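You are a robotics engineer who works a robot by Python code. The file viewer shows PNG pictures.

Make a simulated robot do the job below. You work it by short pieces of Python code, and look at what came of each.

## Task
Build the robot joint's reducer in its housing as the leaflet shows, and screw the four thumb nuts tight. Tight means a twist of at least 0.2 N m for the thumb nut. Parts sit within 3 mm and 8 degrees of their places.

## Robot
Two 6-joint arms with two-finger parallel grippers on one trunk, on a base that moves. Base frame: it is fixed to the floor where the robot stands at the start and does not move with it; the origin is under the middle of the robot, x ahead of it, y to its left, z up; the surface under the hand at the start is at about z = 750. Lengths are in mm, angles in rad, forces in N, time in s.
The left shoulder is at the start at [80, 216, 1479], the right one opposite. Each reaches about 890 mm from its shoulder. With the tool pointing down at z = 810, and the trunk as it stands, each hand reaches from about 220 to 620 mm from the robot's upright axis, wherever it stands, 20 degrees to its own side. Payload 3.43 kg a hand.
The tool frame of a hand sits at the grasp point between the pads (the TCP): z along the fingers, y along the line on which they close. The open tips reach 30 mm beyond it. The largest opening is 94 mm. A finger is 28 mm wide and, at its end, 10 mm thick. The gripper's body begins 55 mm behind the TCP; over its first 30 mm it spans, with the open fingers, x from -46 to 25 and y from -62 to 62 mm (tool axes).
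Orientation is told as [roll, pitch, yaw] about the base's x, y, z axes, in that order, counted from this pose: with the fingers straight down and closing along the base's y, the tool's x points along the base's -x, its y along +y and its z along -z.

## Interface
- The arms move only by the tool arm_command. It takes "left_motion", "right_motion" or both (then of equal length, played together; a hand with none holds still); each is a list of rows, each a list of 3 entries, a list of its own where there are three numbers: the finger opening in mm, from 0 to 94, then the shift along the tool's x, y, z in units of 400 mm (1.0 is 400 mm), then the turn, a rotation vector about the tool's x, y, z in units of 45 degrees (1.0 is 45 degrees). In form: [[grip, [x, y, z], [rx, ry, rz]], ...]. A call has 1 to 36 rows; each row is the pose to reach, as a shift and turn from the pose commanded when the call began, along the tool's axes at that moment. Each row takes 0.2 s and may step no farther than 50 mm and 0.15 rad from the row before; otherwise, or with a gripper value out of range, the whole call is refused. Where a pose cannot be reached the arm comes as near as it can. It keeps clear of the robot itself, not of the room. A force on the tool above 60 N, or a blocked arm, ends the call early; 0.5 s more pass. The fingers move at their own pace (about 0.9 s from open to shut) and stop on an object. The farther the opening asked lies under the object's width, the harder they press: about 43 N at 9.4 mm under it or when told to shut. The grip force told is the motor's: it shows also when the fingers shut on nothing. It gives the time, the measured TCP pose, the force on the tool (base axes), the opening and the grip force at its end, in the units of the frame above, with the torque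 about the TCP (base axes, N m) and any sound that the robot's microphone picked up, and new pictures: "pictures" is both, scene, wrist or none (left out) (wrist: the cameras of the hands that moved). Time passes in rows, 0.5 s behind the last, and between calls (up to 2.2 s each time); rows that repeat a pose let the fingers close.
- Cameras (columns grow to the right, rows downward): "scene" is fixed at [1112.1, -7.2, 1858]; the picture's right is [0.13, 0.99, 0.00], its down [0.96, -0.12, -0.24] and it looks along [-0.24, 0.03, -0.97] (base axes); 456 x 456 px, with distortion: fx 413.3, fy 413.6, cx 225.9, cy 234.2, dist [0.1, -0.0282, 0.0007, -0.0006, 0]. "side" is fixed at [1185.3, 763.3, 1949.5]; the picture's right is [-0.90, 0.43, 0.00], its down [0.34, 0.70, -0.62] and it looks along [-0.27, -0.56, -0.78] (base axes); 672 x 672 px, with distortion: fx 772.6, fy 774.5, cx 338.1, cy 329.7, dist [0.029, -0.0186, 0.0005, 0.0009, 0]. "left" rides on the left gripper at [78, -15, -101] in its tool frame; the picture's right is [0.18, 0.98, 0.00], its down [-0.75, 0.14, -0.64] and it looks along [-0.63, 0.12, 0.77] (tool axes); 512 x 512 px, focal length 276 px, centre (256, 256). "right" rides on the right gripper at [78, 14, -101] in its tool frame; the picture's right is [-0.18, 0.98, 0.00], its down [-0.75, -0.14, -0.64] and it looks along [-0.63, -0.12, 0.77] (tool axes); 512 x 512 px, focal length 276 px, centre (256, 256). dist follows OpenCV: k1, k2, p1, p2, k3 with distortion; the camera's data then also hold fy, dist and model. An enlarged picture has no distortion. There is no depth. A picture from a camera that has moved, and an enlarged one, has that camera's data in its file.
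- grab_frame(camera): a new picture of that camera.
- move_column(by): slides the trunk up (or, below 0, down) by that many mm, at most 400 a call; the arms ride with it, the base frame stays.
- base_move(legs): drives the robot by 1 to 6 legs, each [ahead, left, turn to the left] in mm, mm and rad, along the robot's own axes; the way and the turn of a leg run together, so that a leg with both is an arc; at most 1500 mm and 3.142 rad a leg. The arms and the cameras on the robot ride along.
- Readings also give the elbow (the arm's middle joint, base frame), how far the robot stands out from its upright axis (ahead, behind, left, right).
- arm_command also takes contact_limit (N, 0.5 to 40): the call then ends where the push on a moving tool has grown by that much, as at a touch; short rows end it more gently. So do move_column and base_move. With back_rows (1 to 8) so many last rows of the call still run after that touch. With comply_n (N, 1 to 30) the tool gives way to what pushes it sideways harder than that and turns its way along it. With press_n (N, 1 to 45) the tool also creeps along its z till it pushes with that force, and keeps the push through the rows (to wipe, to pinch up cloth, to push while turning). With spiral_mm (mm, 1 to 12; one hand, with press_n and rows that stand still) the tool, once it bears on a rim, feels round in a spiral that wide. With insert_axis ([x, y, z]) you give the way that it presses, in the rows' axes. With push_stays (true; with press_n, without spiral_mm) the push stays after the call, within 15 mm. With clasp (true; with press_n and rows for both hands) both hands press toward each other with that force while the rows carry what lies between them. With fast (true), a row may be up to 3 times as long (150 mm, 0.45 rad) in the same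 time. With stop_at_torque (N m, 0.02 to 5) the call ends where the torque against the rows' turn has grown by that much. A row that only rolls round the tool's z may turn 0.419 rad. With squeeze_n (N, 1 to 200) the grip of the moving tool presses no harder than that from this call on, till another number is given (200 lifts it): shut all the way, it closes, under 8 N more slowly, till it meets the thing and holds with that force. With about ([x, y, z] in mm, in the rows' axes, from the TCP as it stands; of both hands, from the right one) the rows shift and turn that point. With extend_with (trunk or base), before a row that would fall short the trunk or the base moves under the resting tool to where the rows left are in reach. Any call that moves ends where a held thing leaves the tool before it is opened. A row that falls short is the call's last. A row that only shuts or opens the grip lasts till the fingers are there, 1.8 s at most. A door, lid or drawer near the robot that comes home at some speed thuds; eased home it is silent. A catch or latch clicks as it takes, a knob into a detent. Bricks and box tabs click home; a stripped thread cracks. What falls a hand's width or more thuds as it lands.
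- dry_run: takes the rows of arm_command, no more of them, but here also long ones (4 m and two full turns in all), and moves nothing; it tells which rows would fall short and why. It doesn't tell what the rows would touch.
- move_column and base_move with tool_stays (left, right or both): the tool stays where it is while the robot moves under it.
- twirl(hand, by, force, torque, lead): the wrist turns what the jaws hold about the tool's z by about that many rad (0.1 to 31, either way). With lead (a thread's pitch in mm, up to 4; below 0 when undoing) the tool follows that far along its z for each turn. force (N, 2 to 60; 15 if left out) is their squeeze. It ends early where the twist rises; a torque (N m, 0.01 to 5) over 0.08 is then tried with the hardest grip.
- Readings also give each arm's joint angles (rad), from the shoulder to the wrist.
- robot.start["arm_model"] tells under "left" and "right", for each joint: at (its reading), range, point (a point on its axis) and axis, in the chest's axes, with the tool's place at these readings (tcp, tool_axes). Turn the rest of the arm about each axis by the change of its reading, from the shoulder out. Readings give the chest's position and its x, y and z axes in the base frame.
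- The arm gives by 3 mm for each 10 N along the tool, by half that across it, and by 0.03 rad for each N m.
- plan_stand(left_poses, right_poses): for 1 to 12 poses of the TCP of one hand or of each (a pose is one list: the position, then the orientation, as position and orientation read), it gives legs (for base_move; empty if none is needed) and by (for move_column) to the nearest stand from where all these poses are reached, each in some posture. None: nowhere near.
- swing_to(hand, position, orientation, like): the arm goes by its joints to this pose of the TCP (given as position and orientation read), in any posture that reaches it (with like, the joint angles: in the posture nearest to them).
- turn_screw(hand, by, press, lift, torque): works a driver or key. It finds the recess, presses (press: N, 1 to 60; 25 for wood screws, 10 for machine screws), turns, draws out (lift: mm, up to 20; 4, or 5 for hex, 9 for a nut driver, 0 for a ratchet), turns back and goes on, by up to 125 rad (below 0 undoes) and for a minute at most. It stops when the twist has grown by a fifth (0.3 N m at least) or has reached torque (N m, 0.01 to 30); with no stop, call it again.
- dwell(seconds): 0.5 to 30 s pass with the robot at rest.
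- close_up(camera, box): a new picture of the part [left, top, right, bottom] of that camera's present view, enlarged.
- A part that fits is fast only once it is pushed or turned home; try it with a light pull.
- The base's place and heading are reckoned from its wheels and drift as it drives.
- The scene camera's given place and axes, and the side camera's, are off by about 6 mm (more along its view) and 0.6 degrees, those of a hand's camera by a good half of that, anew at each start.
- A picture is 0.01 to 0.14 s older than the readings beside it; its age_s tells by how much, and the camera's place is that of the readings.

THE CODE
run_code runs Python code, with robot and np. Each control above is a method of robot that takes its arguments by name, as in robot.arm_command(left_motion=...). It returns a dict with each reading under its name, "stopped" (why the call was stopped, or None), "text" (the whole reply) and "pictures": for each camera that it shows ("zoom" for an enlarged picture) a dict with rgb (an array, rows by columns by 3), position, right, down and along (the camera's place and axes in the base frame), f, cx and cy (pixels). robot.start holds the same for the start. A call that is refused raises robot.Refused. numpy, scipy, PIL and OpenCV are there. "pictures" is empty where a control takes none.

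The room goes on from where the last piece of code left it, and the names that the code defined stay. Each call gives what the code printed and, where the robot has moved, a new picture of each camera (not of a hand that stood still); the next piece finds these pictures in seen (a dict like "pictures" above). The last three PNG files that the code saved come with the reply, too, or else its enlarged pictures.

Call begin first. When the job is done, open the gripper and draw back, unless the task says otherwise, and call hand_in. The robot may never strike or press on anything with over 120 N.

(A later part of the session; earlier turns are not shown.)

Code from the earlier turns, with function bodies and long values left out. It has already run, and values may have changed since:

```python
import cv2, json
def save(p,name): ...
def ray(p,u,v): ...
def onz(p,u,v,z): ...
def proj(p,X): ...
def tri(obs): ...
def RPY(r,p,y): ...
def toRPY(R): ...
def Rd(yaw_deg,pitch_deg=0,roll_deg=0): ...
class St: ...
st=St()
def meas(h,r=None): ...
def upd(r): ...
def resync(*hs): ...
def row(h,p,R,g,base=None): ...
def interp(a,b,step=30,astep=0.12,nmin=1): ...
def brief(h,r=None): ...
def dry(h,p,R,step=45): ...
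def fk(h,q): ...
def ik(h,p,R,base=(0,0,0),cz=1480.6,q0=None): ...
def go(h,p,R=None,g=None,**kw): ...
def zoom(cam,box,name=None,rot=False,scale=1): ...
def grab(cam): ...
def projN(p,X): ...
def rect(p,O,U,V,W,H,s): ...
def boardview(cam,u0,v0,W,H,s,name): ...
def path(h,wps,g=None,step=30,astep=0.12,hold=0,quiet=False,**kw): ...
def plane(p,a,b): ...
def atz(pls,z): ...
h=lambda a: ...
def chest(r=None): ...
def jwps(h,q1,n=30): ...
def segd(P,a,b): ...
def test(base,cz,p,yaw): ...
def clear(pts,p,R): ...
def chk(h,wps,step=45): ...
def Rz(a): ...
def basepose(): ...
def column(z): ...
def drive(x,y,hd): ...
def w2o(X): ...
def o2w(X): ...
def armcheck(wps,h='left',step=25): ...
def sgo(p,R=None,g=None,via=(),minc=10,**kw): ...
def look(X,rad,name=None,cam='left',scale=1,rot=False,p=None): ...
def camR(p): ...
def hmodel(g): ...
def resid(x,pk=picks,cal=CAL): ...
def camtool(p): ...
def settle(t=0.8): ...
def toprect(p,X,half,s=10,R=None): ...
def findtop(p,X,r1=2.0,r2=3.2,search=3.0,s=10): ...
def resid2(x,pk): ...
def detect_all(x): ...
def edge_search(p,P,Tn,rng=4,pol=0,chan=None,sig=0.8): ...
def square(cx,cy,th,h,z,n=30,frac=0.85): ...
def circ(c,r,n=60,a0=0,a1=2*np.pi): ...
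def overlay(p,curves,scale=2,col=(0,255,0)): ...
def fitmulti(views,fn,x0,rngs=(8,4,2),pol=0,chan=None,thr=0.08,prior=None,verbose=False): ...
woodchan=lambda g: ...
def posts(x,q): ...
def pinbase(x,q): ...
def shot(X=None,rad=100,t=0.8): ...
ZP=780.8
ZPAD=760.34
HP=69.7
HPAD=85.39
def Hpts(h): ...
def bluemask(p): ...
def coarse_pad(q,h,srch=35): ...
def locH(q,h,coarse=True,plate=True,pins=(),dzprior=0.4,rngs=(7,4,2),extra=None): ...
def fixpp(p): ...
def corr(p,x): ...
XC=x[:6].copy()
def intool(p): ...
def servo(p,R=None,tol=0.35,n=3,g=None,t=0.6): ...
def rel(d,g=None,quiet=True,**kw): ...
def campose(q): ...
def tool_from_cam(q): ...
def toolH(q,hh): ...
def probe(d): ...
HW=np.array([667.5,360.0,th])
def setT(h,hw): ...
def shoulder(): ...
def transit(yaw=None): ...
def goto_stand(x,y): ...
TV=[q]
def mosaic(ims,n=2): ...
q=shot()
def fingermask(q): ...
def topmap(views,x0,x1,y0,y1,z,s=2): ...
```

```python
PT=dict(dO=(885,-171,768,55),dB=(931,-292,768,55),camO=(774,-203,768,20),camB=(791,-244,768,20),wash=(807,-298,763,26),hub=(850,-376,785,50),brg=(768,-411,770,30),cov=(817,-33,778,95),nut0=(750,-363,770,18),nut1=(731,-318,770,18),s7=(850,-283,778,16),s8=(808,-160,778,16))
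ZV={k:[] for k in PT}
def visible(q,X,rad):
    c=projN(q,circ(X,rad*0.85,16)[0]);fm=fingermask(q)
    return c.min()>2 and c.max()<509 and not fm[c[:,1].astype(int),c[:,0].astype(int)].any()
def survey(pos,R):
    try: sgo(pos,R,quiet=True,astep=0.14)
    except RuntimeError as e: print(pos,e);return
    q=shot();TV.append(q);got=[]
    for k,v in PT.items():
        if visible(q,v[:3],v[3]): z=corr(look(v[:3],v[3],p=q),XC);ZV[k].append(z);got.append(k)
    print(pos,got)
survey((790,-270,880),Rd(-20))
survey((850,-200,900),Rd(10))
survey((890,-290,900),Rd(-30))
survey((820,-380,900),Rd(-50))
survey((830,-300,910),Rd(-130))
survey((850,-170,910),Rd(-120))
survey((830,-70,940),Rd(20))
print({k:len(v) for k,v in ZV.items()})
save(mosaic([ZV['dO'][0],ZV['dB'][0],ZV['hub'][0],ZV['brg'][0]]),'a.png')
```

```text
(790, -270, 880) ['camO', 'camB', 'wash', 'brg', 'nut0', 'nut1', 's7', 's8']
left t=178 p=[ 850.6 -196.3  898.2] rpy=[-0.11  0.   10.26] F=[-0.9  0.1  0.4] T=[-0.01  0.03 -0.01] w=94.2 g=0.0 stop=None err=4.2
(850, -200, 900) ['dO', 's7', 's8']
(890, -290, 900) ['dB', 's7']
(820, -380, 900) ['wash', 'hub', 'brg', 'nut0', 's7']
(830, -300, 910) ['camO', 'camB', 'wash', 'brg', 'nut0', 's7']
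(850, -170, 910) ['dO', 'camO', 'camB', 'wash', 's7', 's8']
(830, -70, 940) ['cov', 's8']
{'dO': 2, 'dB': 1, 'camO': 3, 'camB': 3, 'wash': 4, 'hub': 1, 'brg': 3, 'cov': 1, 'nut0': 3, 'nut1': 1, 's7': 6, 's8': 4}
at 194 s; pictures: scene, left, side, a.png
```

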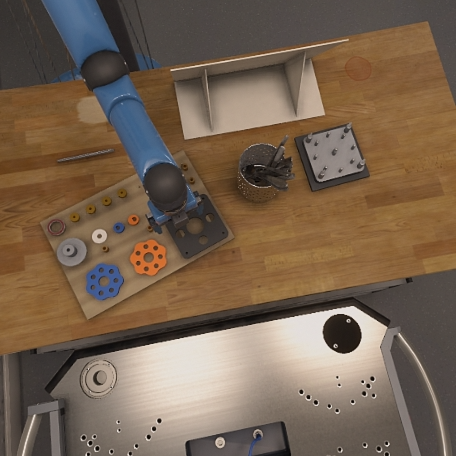

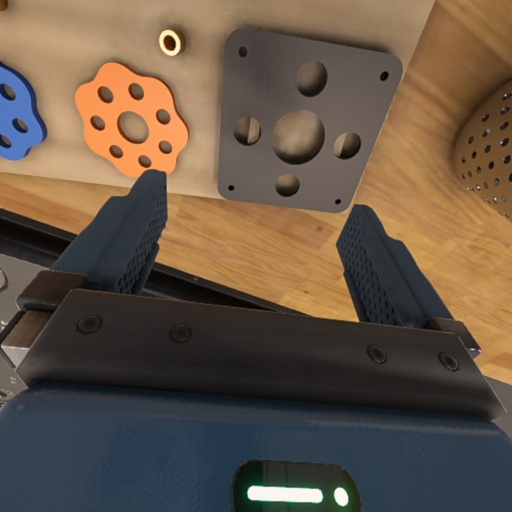

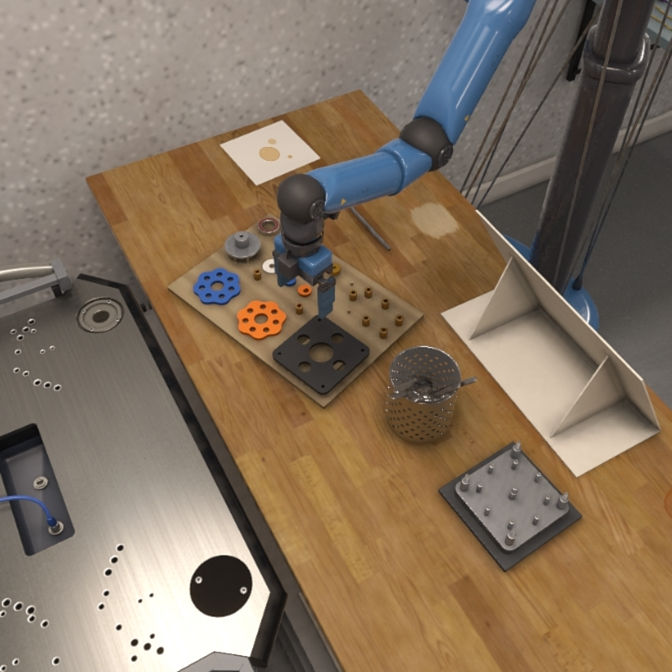

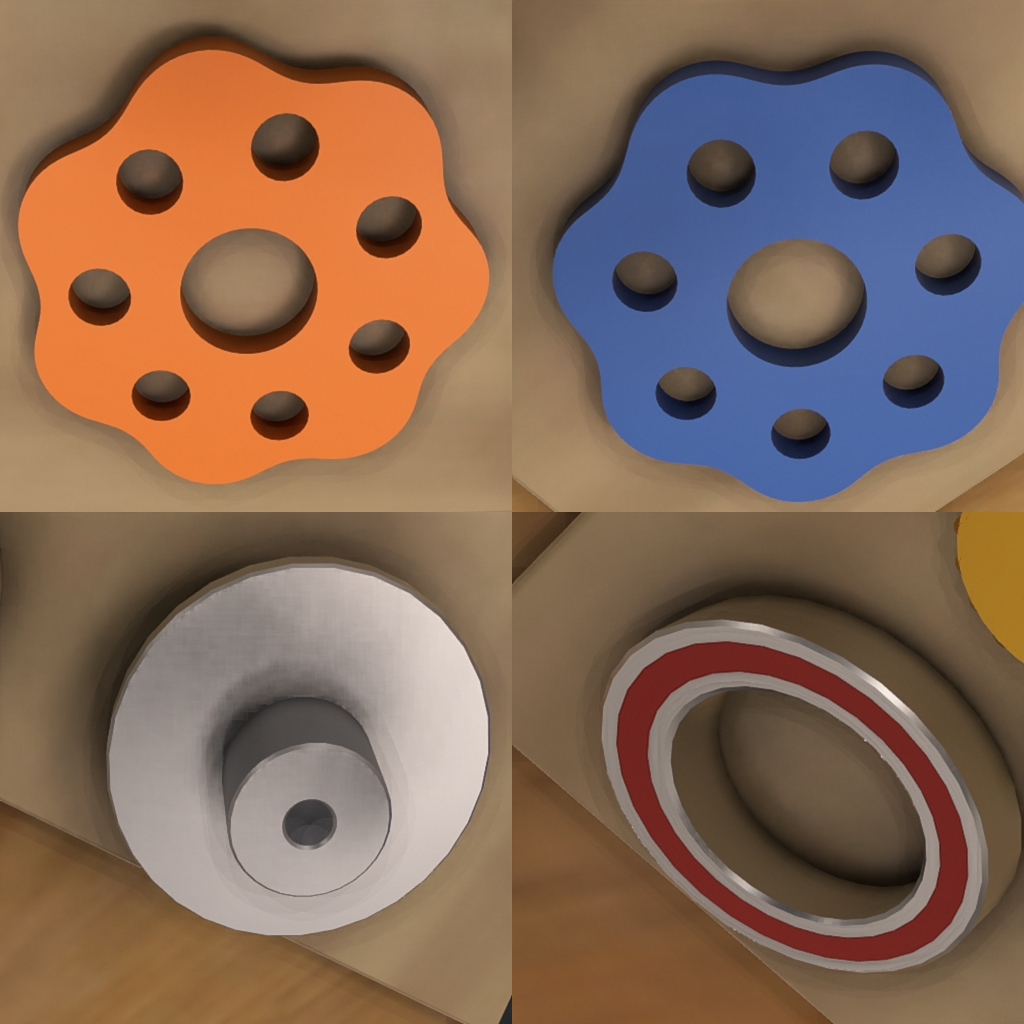

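```python
def cyc(n,e,Rr=55.,rr=8.25,N=8):
    t=np.linspace(0,2*np.pi,n,endpoint=False)
    # lobe tip at angle 0
    c=np.c_[Rr*np.cos(t)+e*np.cos(N*t),Rr*np.sin(t)+e*np.sin(N*t)]
    d=np.c_[-Rr*np.sin(t)-e*N*np.sin(N*t),Rr*np.cos(t)+e*N*np.cos(N*t)];d/=np.linalg.norm(d,axis=1)[:,None]
    return c-rr*np.c_[d[:,1],-d[:,0]],d
def disc(x,y,z,a,e,rr,rc,rh,Rh,ph,n=140):
    P,T=cyc(n,e,rr=rr);P=np.c_[P,np.zeros(n)];T=np.c_[T,np.zeros(n)];Ps=[P];Ts=[T]
    p,t=circ((0,0,0),rc,40);Ps.append(p);Ts.append(-t)
    for k in range(7):
        b=ph+k*2*np.pi/7;p,t=circ((Rh*np.cos(b),Rh*np.sin(b),0),rh,14);Ps.append(p);Ts.append(-t)
    R=Rz(a);return np.vstack(Ps)@R.T+[x,y,z],np.vstack(Ts)@R.T
chO=lambda g:(g[...,0]-g[...,2])/255*3
chB=lambda g:(g[...,2]-g[...,0]*0.5)/255*3
def vis_views(X,rad): return [q for q in TV if visible(q,X,rad)]
def init_angle(q,c,ch,fn,angs):
    g=cv2.GaussianBlur(ch(q['rgb'].astype(np.float32)),(0,0),1);best=[]
    for a in angs:
        P,T=fn(a);N=np.c_[T[:,1],-T[:,0],0*T[:,0]]
        s_=lambda X:cv2.remap(g,*[u.astype(np.float32)[None] for u in projN(q,X).T],cv2.INTER_LINEAR)[0]
        best.append((s_(P-N*1.2)-s_(P+N*1.2)).mean())
    return angs[int(np.argmax(best))]
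FD={}
for k,ch,ph in [('dO',chO,np.pi/7),('dB',chB,0)]:
    c=PT[k][:3];views=ZV[k]+vis_views(c,50)
    a=init_angle(ZV[k][0],c,ch,lambda a:disc(*c,a,2.7,8.25,14,6.3,31,ph),np.radians(np.arange(0,51.4,1)))
    f=fitmulti(views,lambda x,q:disc(*x),[*c,a,2.7,8.25,14,6.3,31,ph],rngs=(10,5,3,2),pol=-1,chan=ch,thr=0.05);FD[k]=f[0]
    print(k,len(views),f,np.degrees(f[0][[3,9]]))
save(np.hstack([overlay(ZV[k][0],[disc(*FD[k])[0]],1) for k in FD]),'a.png')
```

```text
dO 5 (array([ 884.62, -170.76,  767.6 ,    0.17,   -2.97,   20.84,   26.15,   -5.88,   31.53,    0.45]), 593, 884, 0.3860004906380339) [ 9.64 25.67]
dB 5 (array([ 932.42, -291.24,  770.02,    0.62,    2.99,   20.83,   25.7 ,    9.59,   35.09,   -0.45]), 624, 926, 0.35698133745389055) [ 35.34 -25.62]
at 194 s; pictures: a.png
```

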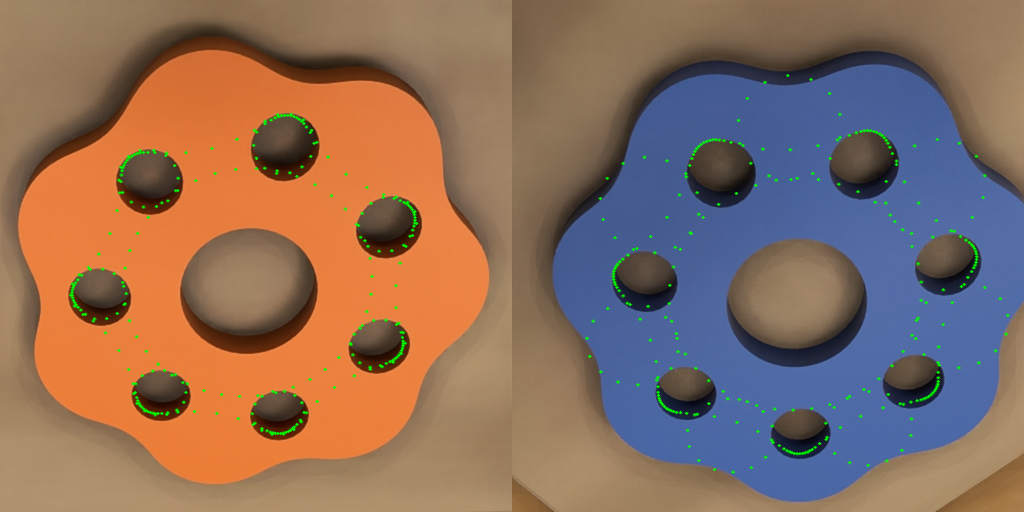

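```python
for k,ch,ph in [('dO',chO,np.pi/7),('dB',chB,0)]:
    c=PT[k][:3];views=ZV[k]+vis_views(c,50)
    a=init_angle(ZV[k][0],c,ch,lambda a:disc(*c,a,2.7,8.25,14,6.3,31,ph),np.radians(np.arange(0,51.4,1)))
    f=fitmulti(views,lambda x,q:disc(*x),[*c,a,2.7,8.25,14,6.3,31,ph],rngs=(10,5,3,2),pol=1,chan=ch,thr=0.05);FD[k]=f[0]
    print(k,len(views),f,np.degrees(f[0][[3,9]]))
    g=fitmulti(ZV[k][:1],lambda x,q:disc(x[0],x[1],f[0][2],*x[2:]),np.delete(f[0],2),rngs=(5,3,2),pol=1,chan=ch,thr=0.05);print('   single',g)
ims=[overlay(ZV[k][0],[disc(*FD[k])[0]],1) for k in FD]
def ring(x,y,z,ro,ri,n=60):
    a,b=circ((x,y,z),ro,n);c,d=circ((x,y,z),ri,n//2);return np.vstack([a,c]),np.vstack([b,-d])
def dhole(r,fl,n=30):
    a0=np.arccos(fl/r);p,t=circ((0,0,0),r,n,a0+0.12,2*np.pi-a0-0.05);h=np.sqrt(r*r-fl*fl)
    u=np.linspace(-h*0.85,h*0.85,n//2);return np.vstack([p,np.c_[np.full(len(u),fl),u,0*u]]),np.vstack([t,np.tile([0,1.,0],(len(u),1))])
def cam(x,y,z,a,e,ro,r,fl):
    """x,y: centre of the bore; a: direction of the flat; e: outer centre offset along it"""
    p,t=circ((e,0,0),ro,60);p2,t2=dhole(r,fl);R=Rz(a)
    return np.vstack([p,p2])@R.T+[x,y,z],np.vstack([t,-t2])@R.T
for k,ch,x0 in [('camO',chO,[773,-200.5,768,np.radians(-68),3,14,6.3,4.3]),('camB',chB,[792,-246.5,768,np.radians(-68),-3,14,6.3,4.3])]:
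    f=fitmulti(ZV[k],lambda x,q:cam(*x),x0,rngs=(20,10,5,3),pol=1,chan=ch,thr=0.03);FD[k]=f[0];print(k,f,np.degrees(f[0][3]));ims.append(overlay(ZV[k][0],[cam(*f[0])[0]],1))
for k,x0,pol in [('wash',[807,-298,762,20,6.5],1),('s7',[849,-282,778,8,4.3],1),('s8',[808,-160,778,8,4.3],1),('nut0',[750,-363,770,13,3],1),('brg',[768,-411,770,23.5,16],1)]:
    f=fitmulti(ZV[k],lambda x,q:ring(*x),x0,rngs=(25,12,6,3),pol=pol,thr=0.03);FD[k]=f[0];print(k,f);ims.append(overlay(ZV[k][0],[ring(*f[0])[0]],1))
save(cv2.resize(mosaic(ims,3),None,fx=.75,fy=.75,interpolation=cv2.INTER_AREA),'a.png')
```

```text
dO 5 (array([ 884.54, -170.6 ,  769.12,    0.17,    3.01,    8.  ,   14.35,    6.52,   31.39,    0.45]), 793, 1295, 0.3534811557244962) [ 9.61 25.74]
   single (array([ 884.52, -170.57,    0.17,    3.02,    8.03,   14.38,    6.55,   31.38,    0.45]), 277, 278, 0.16519046930271156)
dB 5 (array([ 933.44, -291.22,  769.63,    0.62,    3.  ,    8.16,   14.33,    6.53,   31.28,    0.  ]), 1024, 1377, 0.32930136348460015) [35.4   0.01]
   single (array([ 933.46, -291.22,    0.62,    3.  ,    8.16,   14.35,    6.55,   31.28,    0.  ]), 266, 266, 0.10754512922966945)
code49:12: RuntimeWarning: invalid value encountered in arccos
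  a0=np.arccos(fl/r);p,t=circ((0,0,0),r,n,a0+0.12,2*np.pi-a0-0.05);h=np.sqrt(r*r-fl*fl)
code49:12: RuntimeWarning: invalid value encountered in sqrt
  a0=np.arccos(fl/r);p,t=circ((0,0,0),r,n,a0+0.12,2*np.pi-a0-0.05);h=np.sqrt(r*r-fl*fl)
camO (array([ 773.53, -200.66,  770.56,   -1.18,    3.  ,   14.03,    6.4 ,    4.38]), 131, 172, 0.19656426484547007) -67.47101798412612
camB (array([ 792.36, -246.79,  770.24,   -1.18,   -3.02,   14.07,    6.41,    4.88]), 134, 191, 0.20649086797706984) -67.54211010693523
wash (array([ 808.33, -298.07,  765.85,   20.06,    6.35]), 196, 287, 0.3045108737056816)
s7 (array([ 848.12, -282.14,  781.7 ,    7.47,    4.89]), 128, 213, 0.2723213831380695)
s8 (array([ 807.9 , -161.21,  779.58,    7.54,    4.93]), 101, 117, 0.19375003634946267)
nut0 (array([ 750.23, -361.44,  770.86,   12.62,    3.49]), 88, 102, 0.28347222968601743)
brg (array([ 770.11, -408.03,  775.12,   23.41,   15.21]), 111, 205, 0.33277593215719353)
at 194 s; pictures: a.png
```

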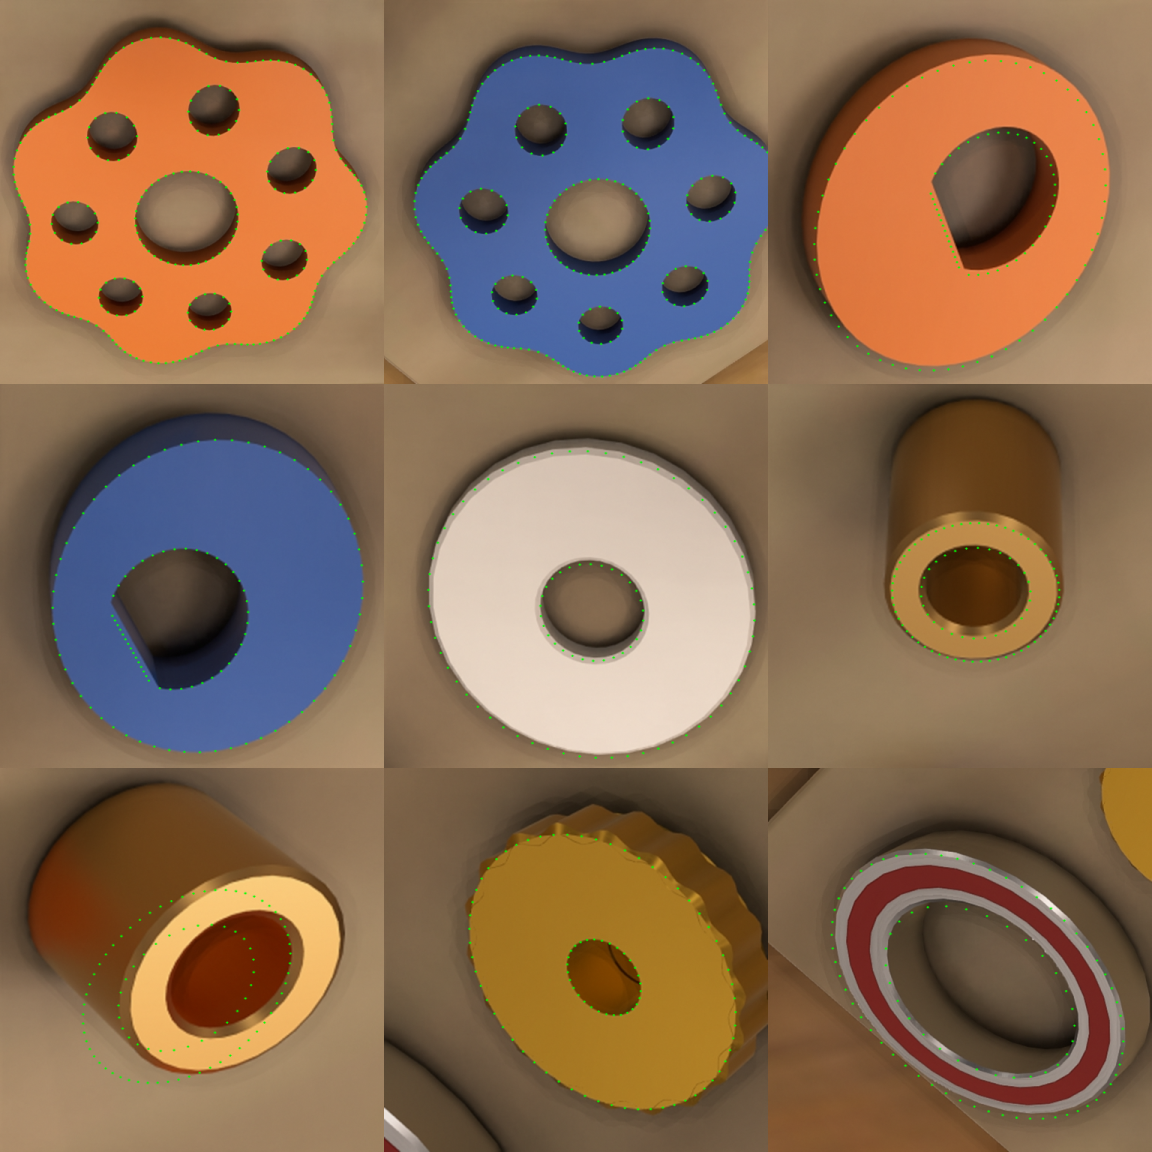

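```python
Pc,Tc=cyc(1400,3.0,rr=8.2)
def span(phi,s,w=14):
    Q=Pc@Rz(phi)[:2,:2].T;k=abs(Q[:,0]-s)<=w;Qk=Q[k];a=Qk[Qk[:,1].argmax()];b=Qk[Qk[:,1].argmin()];return a[1]-b[1],a,b
print('phi: lobe direction from x (closing along y)')
for s_ in (0,4,8,12,16,20,24,28):
    row_=[span(np.radians(p),s_)[0] for p in np.arange(0,51.4,3.2)];print(s_,np.round(row_,1))
for s_ in (0,4,8,12,16,20,24):
    ph=np.radians(np.arange(0,51.4,.2));w=[span(p,s_)[0] for p in ph];i=int(np.argmin(w));print(s_,np.degrees(ph[i]).round(1),span(ph[i],s_))
```

```text
phi: lobe direction from x (closing along y)
0 [98.  97.9 97.6 97.1 96.4 97.  97.5 97.9 98.  97.9 97.6 97.1 96.4 97.  97.5 97.8 98. ]
4 [98.  97.9 97.5 96.9 96.3 97.  97.5 97.9 98.  97.9 97.6 97.1 96.4 96.8 97.5 97.8 98. ]
8 [97.9 97.5 96.9 95.8 96.3 97.  97.5 97.9 98.  97.9 97.6 97.1 96.4 95.7 96.8 97.5 97.8]
12 [96.2 95.9 95.2 95.4 96.3 97.  97.5 97.9 98.  97.9 97.6 97.1 96.4 95.5 95.1 95.9 96.2]
16 [92.6 92.6 93.4 95.  96.2 97.  97.5 97.9 98.  97.9 97.6 97.1 96.3 95.1 93.5 92.6 92.6]
20 [88.1 88.9 91.3 93.5 95.2 96.5 97.3 97.8 98.  97.9 97.4 96.5 95.3 93.6 91.5 89.1 88. ]
24 [85.4 86.6 88.4 90.8 93.  94.8 96.3 97.2 97.5 97.2 96.4 95.  93.1 90.9 88.6 86.7 85.4]
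28 [85.4 85.4 86.2 87.5 89.5 91.8 93.6 94.7 95.1 94.8 93.8 91.9 89.7 87.7 86.3 85.5 85.3]
0 38.6 (np.float64(96.35836535160396), array([-0.02, 49.8 ]), array([-13.81, -46.56]))
4 39.4 (np.float64(96.14350426076936), array([-0.48, 49.8 ]), array([ 14.71, -46.35]))
8 10.2 (np.float64(95.63003248729888), array([15.55, 45.87]), array([ -1.59, -49.76]))
12 7.8 (np.float64(94.82609363641616), array([-1.93, 45.19]), array([ -1.77, -49.64]))
16 48.6 (np.float64(92.53046142196868), array([ 2.06, 47.44]), array([  2.19, -45.09]))
20 51.2 (np.float64(87.98802841328933), array([ 6.21, 44.03]), array([  6.09, -43.96]))
24 0.2 (np.float64(85.34979418359319), array([19.95, 42.74]), array([ 20.06, -42.6 ]))
at 194 s; pictures: none, as the robot has not moved
```

```python
def rectp(x,y,a,hx,hy,z,n=50,fr=0.93):
    P=[];T=[]
    for k in range(4):
        R=Rz(a+k*np.pi/2);h1,h2=(hx,hy) if k%2==0 else (hy,hx);u=np.linspace(-h2*fr,h2*fr,n)
        P.append(np.c_[np.full(n,h1),u,0*u]@R.T+[x,y,z]);T.append(np.tile(R[:,1],(n,1)))
    return np.vstack(P),np.vstack(T)
c1=onz(TV[0],94,116,762);c2=onz(TV[0],246,249,762);a_=np.arctan2(*(c2-c1)[1::-1]);L=np.linalg.norm(c2-c1);print(c1,c2,np.degrees(a_),L)
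c0=(c1+c2)/2+Rz(a_)@[0,220,0]
f=fitmulti(TV,lambda x,q:rectp(*x),[c0[0],c0[1],a_,L/2,220,762],rngs=(10,5,3,2),pol=-1,chan=woodchan,thr=0.02);print(f);TR=f[0]
ims=[overlay(TV[i],[rectp(*TR)[0]],1) for i in (0,4)]
# hub
zh=ZV['hub'][0];hv=[zh]+vis_views((850,-376,785),45);print(len(hv))
f1=fitmulti(hv,lambda x,q:circ(x[:3],x[3]),[850,-374,784,40],rngs=(15,8,4,2),pol=1,thr=0.03);print('flange',f1)
Xb=tri([(zh,309,823-512),(TV[0],181,178),(TV[1],258,247)]);print(Xb)
f2=fitmulti(hv,lambda x,q:ring(*x),[*Xb[0],15,4.5],rngs=(4,2,2),pol=0,thr=0.03);print('boss',f2)
ims.append(overlay(zh,[circ(f1[0][:3],f1[0][3])[0],ring(*f2[0])[0]],1))
def cover(x,y,z,a,h,rc,rw,Rw,rs,Rs):
    P,T=square(0,0,0,h,0,30,0.75);Ps=[P];Ts=[T];p,t=circ((0,0,0),rc,50);Ps.append(p);Ts.append(-t)
    for k in range(4):
        R=Rz(k*np.pi/2)
        p,t=circ(R@[Rw,0,0],rw,24);Ps.append(p);Ts.append(-t)
        p,t=circ(R@[Rs,Rs,0],rs,12);Ps.append(p);Ts.append(-t)
    R=Rz(a);return np.vstack(Ps)@R.T+[x,y,z],np.vstack(Ts)@R.T
zc=ZV['cov'][0];cv_=[zc,TV[2],TV[4],TV[0]]
Xc=tri([(TV[-1],298,137),(TV[2],842-512,196),(TV[0],437,53)]);print(Xc)
f3=fitmulti(cv_,lambda x,q:cover(*x),[*Xc[0],a_,70,24,12.5,47,3.5,56.2],rngs=(8,4,2),pol=0,thr=0.03);print('cover',f3);FD['cov']=f3[0]
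ims.append(overlay(zc,[cover(*f3[0])[0]],1))
save(mosaic(ims),'a.png')
```

```text
[ 748.03 -453.55  762.  ] [1022.75 -336.47  762.  ] 23.083973442110835 298.6300979582979
(array([ 802.94, -194.9 ,    0.39,  151.19,  220.36,  761.34]), 576, 851, 0.3850300001241935)
3
flange (array([ 846.91, -365.73,  787.06,   37.42]), 153, 178, 0.34048821780852523)
(array([ 845.38, -364.63,  812.85]), [0.78, 1.62, 1.29])
boss (array([ 846.03, -365.16,  812.51,   14.63,    4.45]), 177, 247, 0.3401945415574023)
(array([812.08, -38.69, 781.12]), [1.76, 0.71, 2.09])
cover (array([815.54, -37.76, 778.21,   0.39,  70.69,  24.06,  12.45,  46.41,   3.04,  56.61]), 589, 947, 0.3473558625824313)
at 194 s; pictures: a.png
```

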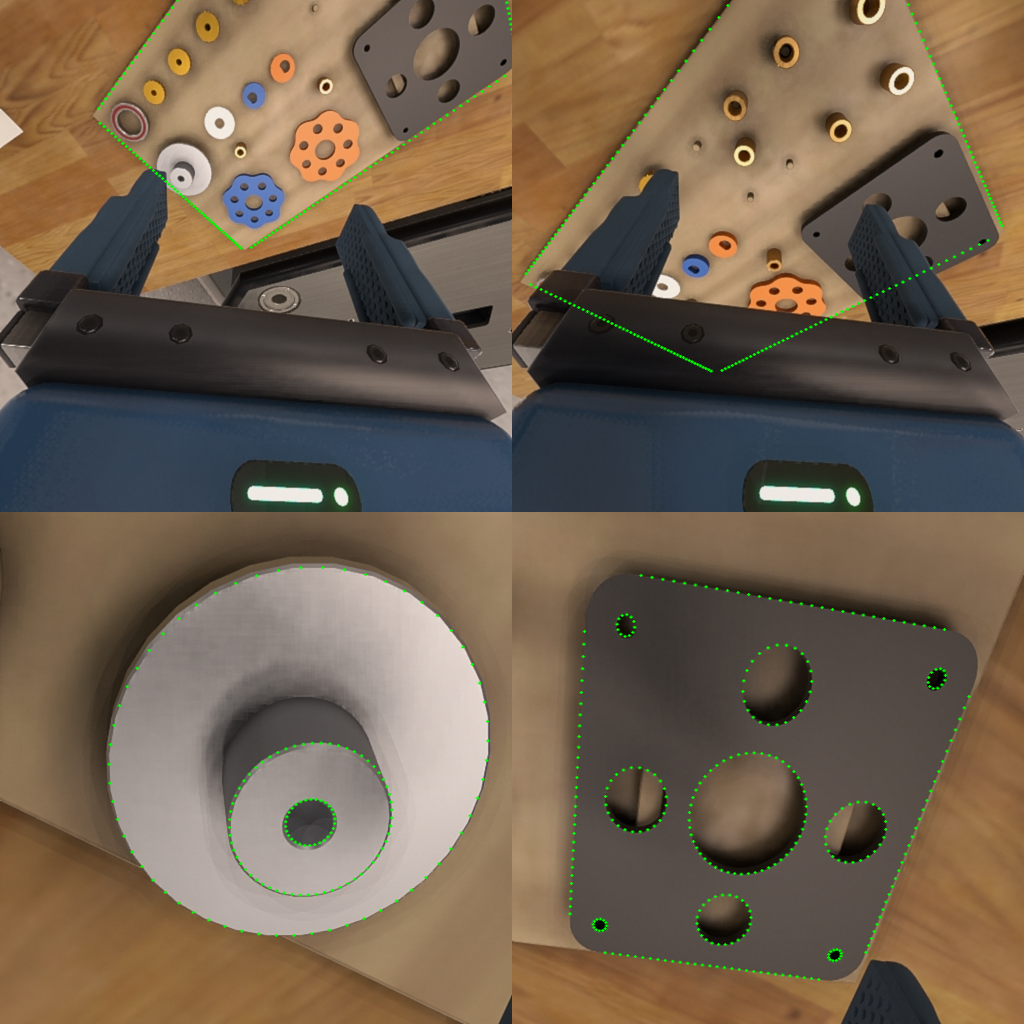

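```python
ZT=761.5
TRW=np.array([809.,-202.,TR[2]]);setT(TR[:3],TRW);st.TR=TR[:3].copy()
def o2t(X): return Rz(-st.TR[2])[:2,:2]@(np.array(X[:2],float)-st.TR[:2])
def t2o(u): return Rz(st.TR[2])[:2,:2]@np.array(u[:2],float)+st.TR[:2]
def findring(q,X,rads,search,s=8,R=None,chan=None):
    """rads: list of (radius,sign) sign +1 brighter outside, -1 brighter inside, 0 either"""
    rm=max(r for r,_ in rads)+1;im,ok=toprect(q,X,rm+search,s,R)
    g=im.astype(np.float32);g=np.log(g.mean(2)+10) if chan is None else chan(g);g=cv2.GaussianBlur(g,(0,0),1.2)
    ok=cv2.erode(ok.astype(np.uint8),np.ones((9,9),np.uint8))
    gx=cv2.Sobel(g,cv2.CV_32F,1,0)*ok;gy=cv2.Sobel(g,cv2.CV_32F,0,1)*ok;mg=np.hypot(gx,gy);k=1/(mg+0.15);gx*=k;gy*=k
    n=int(round(rm*s));yy,xx=np.mgrid[-n:n+1,-n:n+1]/s;rr=np.hypot(xx,yy)+1e-6;sc=0
    for r,sg in rads:
        w=np.exp(-((rr-r)/0.22)**2/2);w/=w.sum()
        c=cv2.matchTemplate(gx.astype(np.float32),(w*xx/rr).astype(np.float32),cv2.TM_CCORR)+cv2.matchTemplate(gy.astype(np.float32),(w*yy/rr).astype(np.float32),cv2.TM_CCORR)
        sc=sc+(np.abs(c) if sg==0 else c*sg)
    j,i=np.unravel_index(sc.argmax(),sc.shape);o=(sc.shape[0]-1)/2;R=np.eye(3) if R is None else R
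    return np.array(X,float)+R[:,0]*(i-o)/s+R[:,1]*(j-o)/s,float(sc.max()/len(rads))
SLR=[(7.45,0),(4.85,1)]
PARTS={}
for i,(u,v) in enumerate([(869-512+512-512+512,521),(898,592),(786,564),(735,617),(744,666),(839,640)]):
    X=onz(TV[4],u-512,v-512,781.5)
    if i>0: X,sc=findring(TV[4],X,SLR,3)
    PARTS['s%d'%(i+1)]=dict(u=o2t(X),r=8,top=781.5);print(X)
for k,X,r_,top in [('s7',(848.1,-282.1),8,781.5),('s8',(807.9,-160.5),8,781.5),('dO',FD['dO'],50,769.5),('dB',FD['dB'],50,769.5),('camO',(774.7,-203.4),14,769.5),('camB',(791.2,-244),14,769.5),('wash',FD['wash'],20,764.5),('hub',(846.5,-365.5),38,812.5),('brg',(769.5,-409),23.5,773.5),('cov',FD['cov'],85,779)]:
    PARTS[k]=dict(u=o2t(X),r=r_,top=top)
for i,(u,v) in enumerate([(92,157),(130,134),(184,101),(260,53)]):
    X=onz(TV[5],u,v,772);PARTS['n%d'%i]=dict(u=o2t(X),r=13,top=772);print(X)
print({k:v['u'].round(1).tolist() for k,v in PARTS.items()})
def ppos(k): return np.r_[t2o(PARTS[k]['u']),PARTS[k]['top']]
def fingerclear(k,yaw,w,tipz,off=(0,0)):
    c=ppos(k)[:2]+off;R=Rz(np.radians(yaw))[:2,:2]
    P=np.array([[x,sg*y] for x in np.linspace(-15,15,11) for y in (w/2,w/2+7,w/2+14) for sg in (1,-1)])@R.T+c;m=(99,None)
    for n,v in PARTS.items():
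        if n==k or v.get('gone') or v['top']<tipz-1.5: continue
        if n=='cov':
            Q=np.abs((P-ppos(n)[:2])@Rz(st.TR[2])[:2,:2])-70.5;d=np.linalg.norm(np.maximum(Q,0),axis=1).min()
        else: d=np.linalg.norm(P-ppos(n)[:2],axis=1).min()-v['r']
        if d<m[0]: m=(round(d,1),n)
    return m
for k in ['s%d'%i for i in range(1,9)]: print(k,[(y,fingerclear(k,y,26,771)) for y in (-70,-37,0,20)])
def toolpos(q): return tool_from_cam(q)[0]
def hover(X,yaw,w,z,via_z=None):
    p=st.cmd['left'][0];zz=max(p[2],z,via_z or 0)
    return sgo((X[0],X[1],z),Rd(yaw),g=w,via=[((p[0],p[1],max(p[2],via_z or 0)),None),((X[0],X[1],max(z,via_z or z)),Rd(yaw))],quiet=True,astep=0.14,hold=1)
X=ppos('s8');hover(X,-37,27,835,880)
q=shot(X,24);Y,sc=findring(q,X,SLR,5);print(Y,sc,toolpos(q),meas('left')[0])
save(overlay(q,[ring(*Y,7.45,4.85)[0]],1),'a.png')
```

```text
[639.93 -48.9  781.5 ]
[682.19 -33.21 781.5 ]
[643.3  -98.78 781.5 ]
[ 660.77 -140.96  781.5 ]
[ 692.99 -147.39  781.5 ]
[699.48 -75.4  781.5 ]
[ 754.34 -364.8   772.  ]
[ 736.36 -320.92  772.  ]
[ 717.26 -274.69  772.  ]
[ 697.9  -229.28  772.  ]
{'s1': [-94.7, 197.3], 's2': [-49.7, 195.6], 's3': [-110.7, 149.9], 's4': [-110.7, 104.2], 's5': [-83.4, 86.0], 's6': [-49.9, 150.0], 's7': [8.3, -97.8], 's8': [17.7, 29.9], 'dO': [84.7, -8.8], 'dB': [83.7, -138.9], 'camO': [-29.3, 3.0], 'camB': [-29.6, -40.9], 'wash': [-34.5, -97.4], 'hub': [-25.0, -174.3], 'brg': [-112.8, -185.0], 'cov': [71.8, 140.4], 'n0': [-109.9, -138.4], 'n1': [-109.7, -90.9], 'n2': [-109.7, -40.9], 'n3': [-110.2, 8.4]}
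s1 [(-70, (np.float64(10.1), 's2')), (-37, (np.float64(6.4), 's2')), (0, (np.float64(14.9), 's3')), (20, (np.float64(13.1), 's3'))]
s2 [(-70, (np.float64(10.1), 's1')), (-37, (np.float64(6.4), 's1')), (0, (np.float64(7.4), 's6')), (20, (np.float64(10.6), 's6'))]
s3 [(-70, (np.float64(24.5), 's4')), (-37, (np.float64(12.7), 's1')), (0, (np.float64(7.4), 's4')), (20, (np.float64(10.6), 's4'))]
s4 [(-70, (np.float64(-5.7), 's5')), (-37, (np.float64(6.7), 's5')), (0, (np.float64(7.4), 's3')), (20, (np.float64(5.4), 's5'))]
s5 [(-70, (np.float64(-5.7), 's4')), (-37, (np.float64(6.7), 's4')), (0, (np.float64(10.4), 's4')), (20, (np.float64(5.4), 's4'))]
s6 [(-70, (np.float64(23.5), 'cov')), (-37, (np.float64(16.4), 's2')), (0, (np.float64(7.4), 's2')), (20, (np.float64(10.6), 's2'))]
s7 [(-70, (np.float64(5.0), 'dB')), (-37, (np.float64(11.1), 'dB')), (0, (np.float64(18.4), 'hub')), (20, (np.float64(13.0), 'dB'))]
s8 [(-70, (np.float64(-3.6), 'dO')), (-37, (np.float64(3.4), 'dO')), (0, (np.float64(9.3), 'cov')), (20, (np.float64(4.3), 'dO'))]
[ 807.27 -161.    781.5 ] 0.3835855722427368 [ 808.15 -160.63  835.13] [ 808.4 -160.9  834.9]
at 199 s; pictures: scene, left, side, a.png
```

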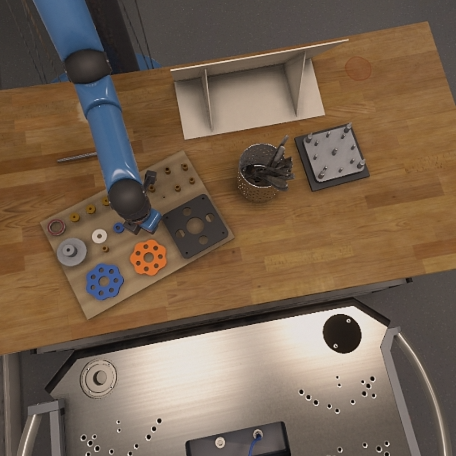

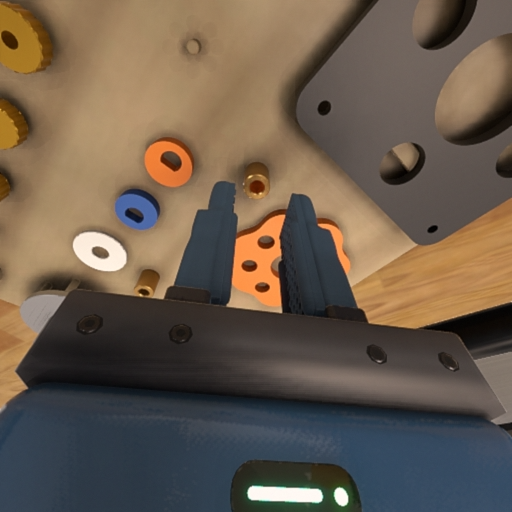

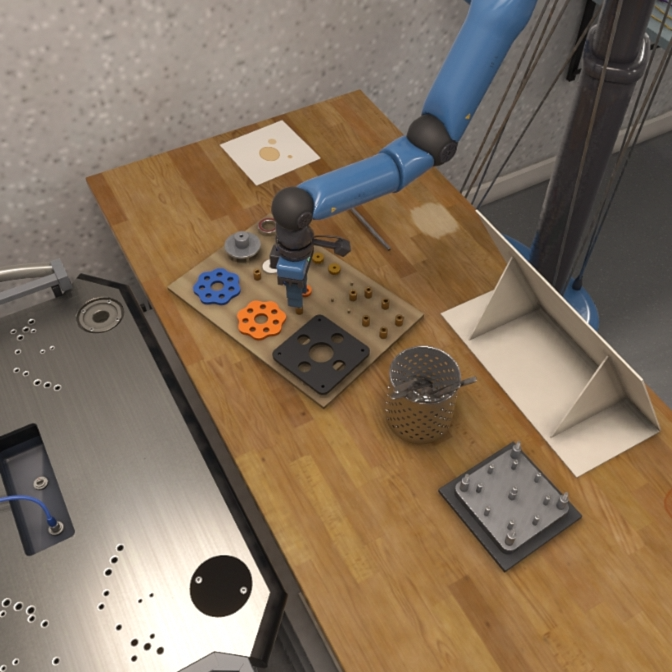

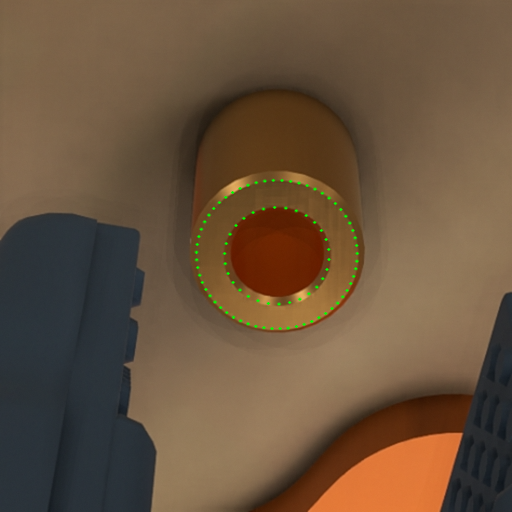

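```python
TIP=28.7
def align(X,finder,rad,off=(0,0),z=None,tol=0.7,n=3):
    """centre the tool over the part found near X (off: wanted part place in tool xy)"""
    for i in range(n):
        q=shot(X,rad);Y=finder(q,X);t,R=tool_from_cam(q)
        e=Y-R[:,0]*off[0]-R[:,1]*off[1]-t;e[2]=0 if z is None else z-(t[2]+meas('left')[0][2]-0.3)/2
        X=Y
        if np.linalg.norm(e[:2])<tol and abs(e[2])<1.2: break
        if i<n-1: rel(e,hold=1)
    return Y,e,q
def slfind(q,X,search=5):
    Y,sc=findring(q,X,SLR,search)
    if sc<0.2: raise RuntimeError('weak sleeve %.2f'%sc)
    return Y
def grip(w,sq=None,hold=2):
    kw={} if sq is None else dict(squeeze_n=sq)
    return path('left',[(st.cmd['left'][0],None)],w,hold=hold,quiet=True,**kw)
def inhand(rad,ztool,name=None):
    settle(0.6);p=intool(grab('left'));c=projN(p,np.array([0,0,ztool]));s_=rad*276/150*1.25+6
    z=intool(zoom('left',[c[0]-s_,c[1]-s_,c[0]+s_,c[1]+s_]));return z
hover(Y,0,27,825)
Y,e,q=align(Y,slfind,24,z=825,n=2);print(Y,e)
zg=ZT+9+TIP
rel([e[0],e[1],e[2]+zg-825],step=6,contact_limit=5)
Y,e,q=align(Y,slfind,24,z=zg,n=2);print(Y,e,brief('left'))
t,R=tool_from_cam(q);ph=R.T@(Y-t);print('part in tool',ph)
r=grip(0,20,hold=6);print(brief('left'))
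rel([0,0,30],step=6);print(brief('left'))
z=inhand(16,ph[2]);Yt,sc=findring(z,ph,SLR,3);print(Yt,sc)
f=fitmulti([z],lambda x,q:ring(*x,7.45,4.85),Yt,rngs=(4,2),thr=0.03);print(f)
save(overlay(z,[ring(*Yt,7.45,4.85)[0]],1.5),'a.png')
```

```text
[ 805.27 -160.62  781.5 ] [-0.93  0.42  0.36]
[ 806.77 -159.88  781.5 ] [0.14 1.16 0.13] left t=206 p=[ 805.1 -160.6  800.4] rpy=[0.06 0.06 0.  ] F=[ 0.5  0.4 -0.8] T=[0.   0.02 0.  ] w=27.1 g=0.1 stop=None
part in tool [-0.11  1.16 16.55]
left t=209 p=[ 805.5 -160.9  799.4] rpy=[0.06 0.11 0.  ] F=[ 0.7 -0.5  1.2] T=[-0.01 -0.03  0.  ] w=15.3 g=21.2 stop=None
left t=210 p=[ 806.8 -159.   829.3] rpy=[0.06 0.06 0.  ] F=[-0.1 -0.6 -0.2] T=[-0.01  0.01  0.01] w=15.3 g=20.8 stop=None
[ 0.26  0.53 16.55] 0.21500901877880096
(array([ 0.6 ,  0.45, 15.9 ]), 42, 56, 0.3046548413320092)
at 211 s; pictures: scene, left, side, a.png
```

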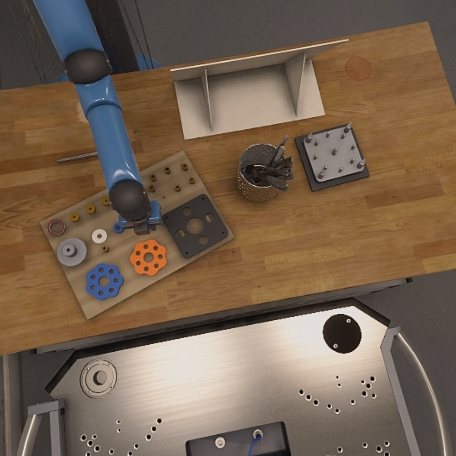

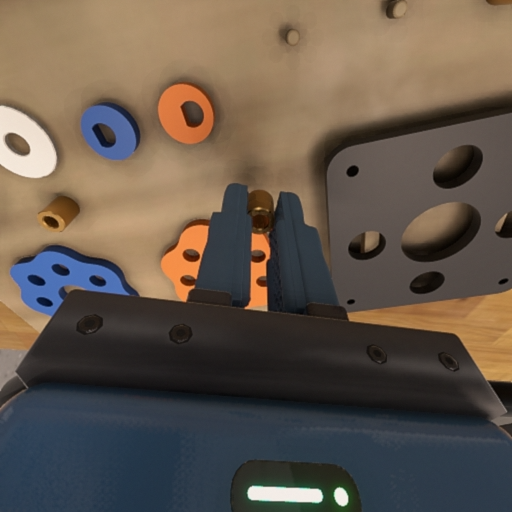

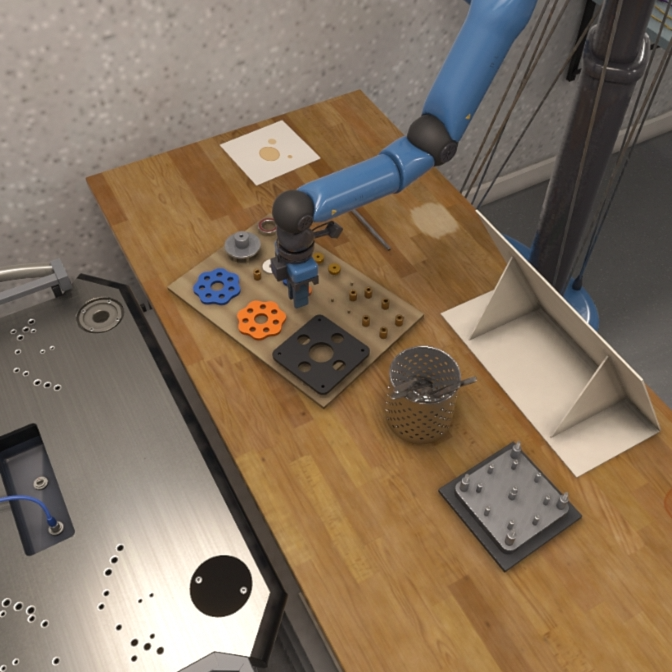

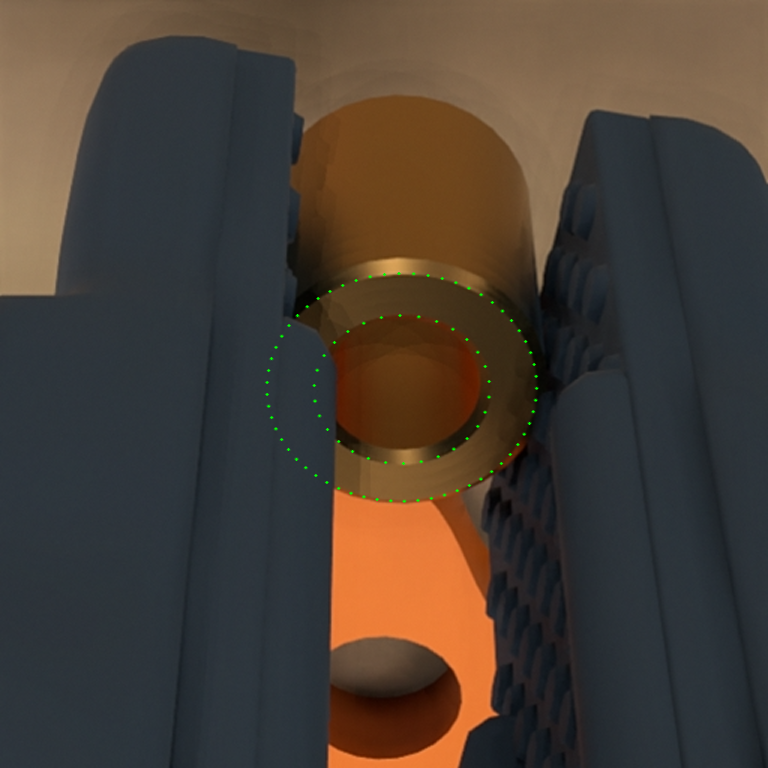

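```python
PARTS['s8']['gone']=True;st.held=np.array([0.35,0.5,16.4])
def updH(h): st.H=np.array(h[:3]);setT(st.H,HW)
def predH(): return np.r_[w2o([HW[0],HW[1],0])[:2],HW[2]+st.T[2]]
def relocH(plate=True):
    h0=predH();q=shot((h0[0],h0[1],770),160,t=0.6)
    h,inf=locH(q,h0,plate=plate,dzprior=1.0,rngs=(9,5,3,2))
    print('H',h,np.degrees(h[2]).round(2),inf,'moved',(h[:2]-h0[:2]).round(1))
    if inf['inl']<(110 if plate else 60): save(overlay(q,[square(h[0],h[1],h[2],HPAD,ZPAD)[0]]),'a.png');raise RuntimeError('housing not found')
    updH(h);return q,h
def worldbase():
    b=basepose();return np.r_[o2w([b[0],b[1],0])[:2],np.degrees(b[2]-st.T[2])]
def toB(plate=True):
    transit(-30)
    goto_stand(5,330);relocH(plate)
    goto_stand(5,465);q,h=relocH(plate);print('world base',worldbase());return q,h
q,h=toB();print(brief('left'))
save(overlay(q,[square(h[0],h[1],h[2],HPAD,ZPAD)[0],square(h[0],h[1],h[2],HP,ZP)[0]],1),'a.png')
```

```text
base [ 11.5 313.5] -45.03 None t 221.7
H [661.66 356.1    0.15   0.1 ] 8.33 {'inl': 278, 'n': 295, 'rms': 0.3, 'pins': 0} moved [  0.2 -11. ]
base [ -2.9 452.9] -44.69 None t 224.4
H [661.28 355.06   0.15   0.46] 8.34 {'inl': 301, 'n': 316, 'rms': 0.27, 'pins': 0} moved [-0.4 -1. ]
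world base [  3.98 461.95 -45.07]
left t=225 p=[ 677.2  540.2 1060.5] rpy=[  0.06  -0.17 -31.28] F=[-0.3 -0.2 -0.3] T=[ 0.03  0.01 -0.04] w=15.3 g=21.1 stop=None
at 225 s; pictures: scene, right, left, side, a.png
```

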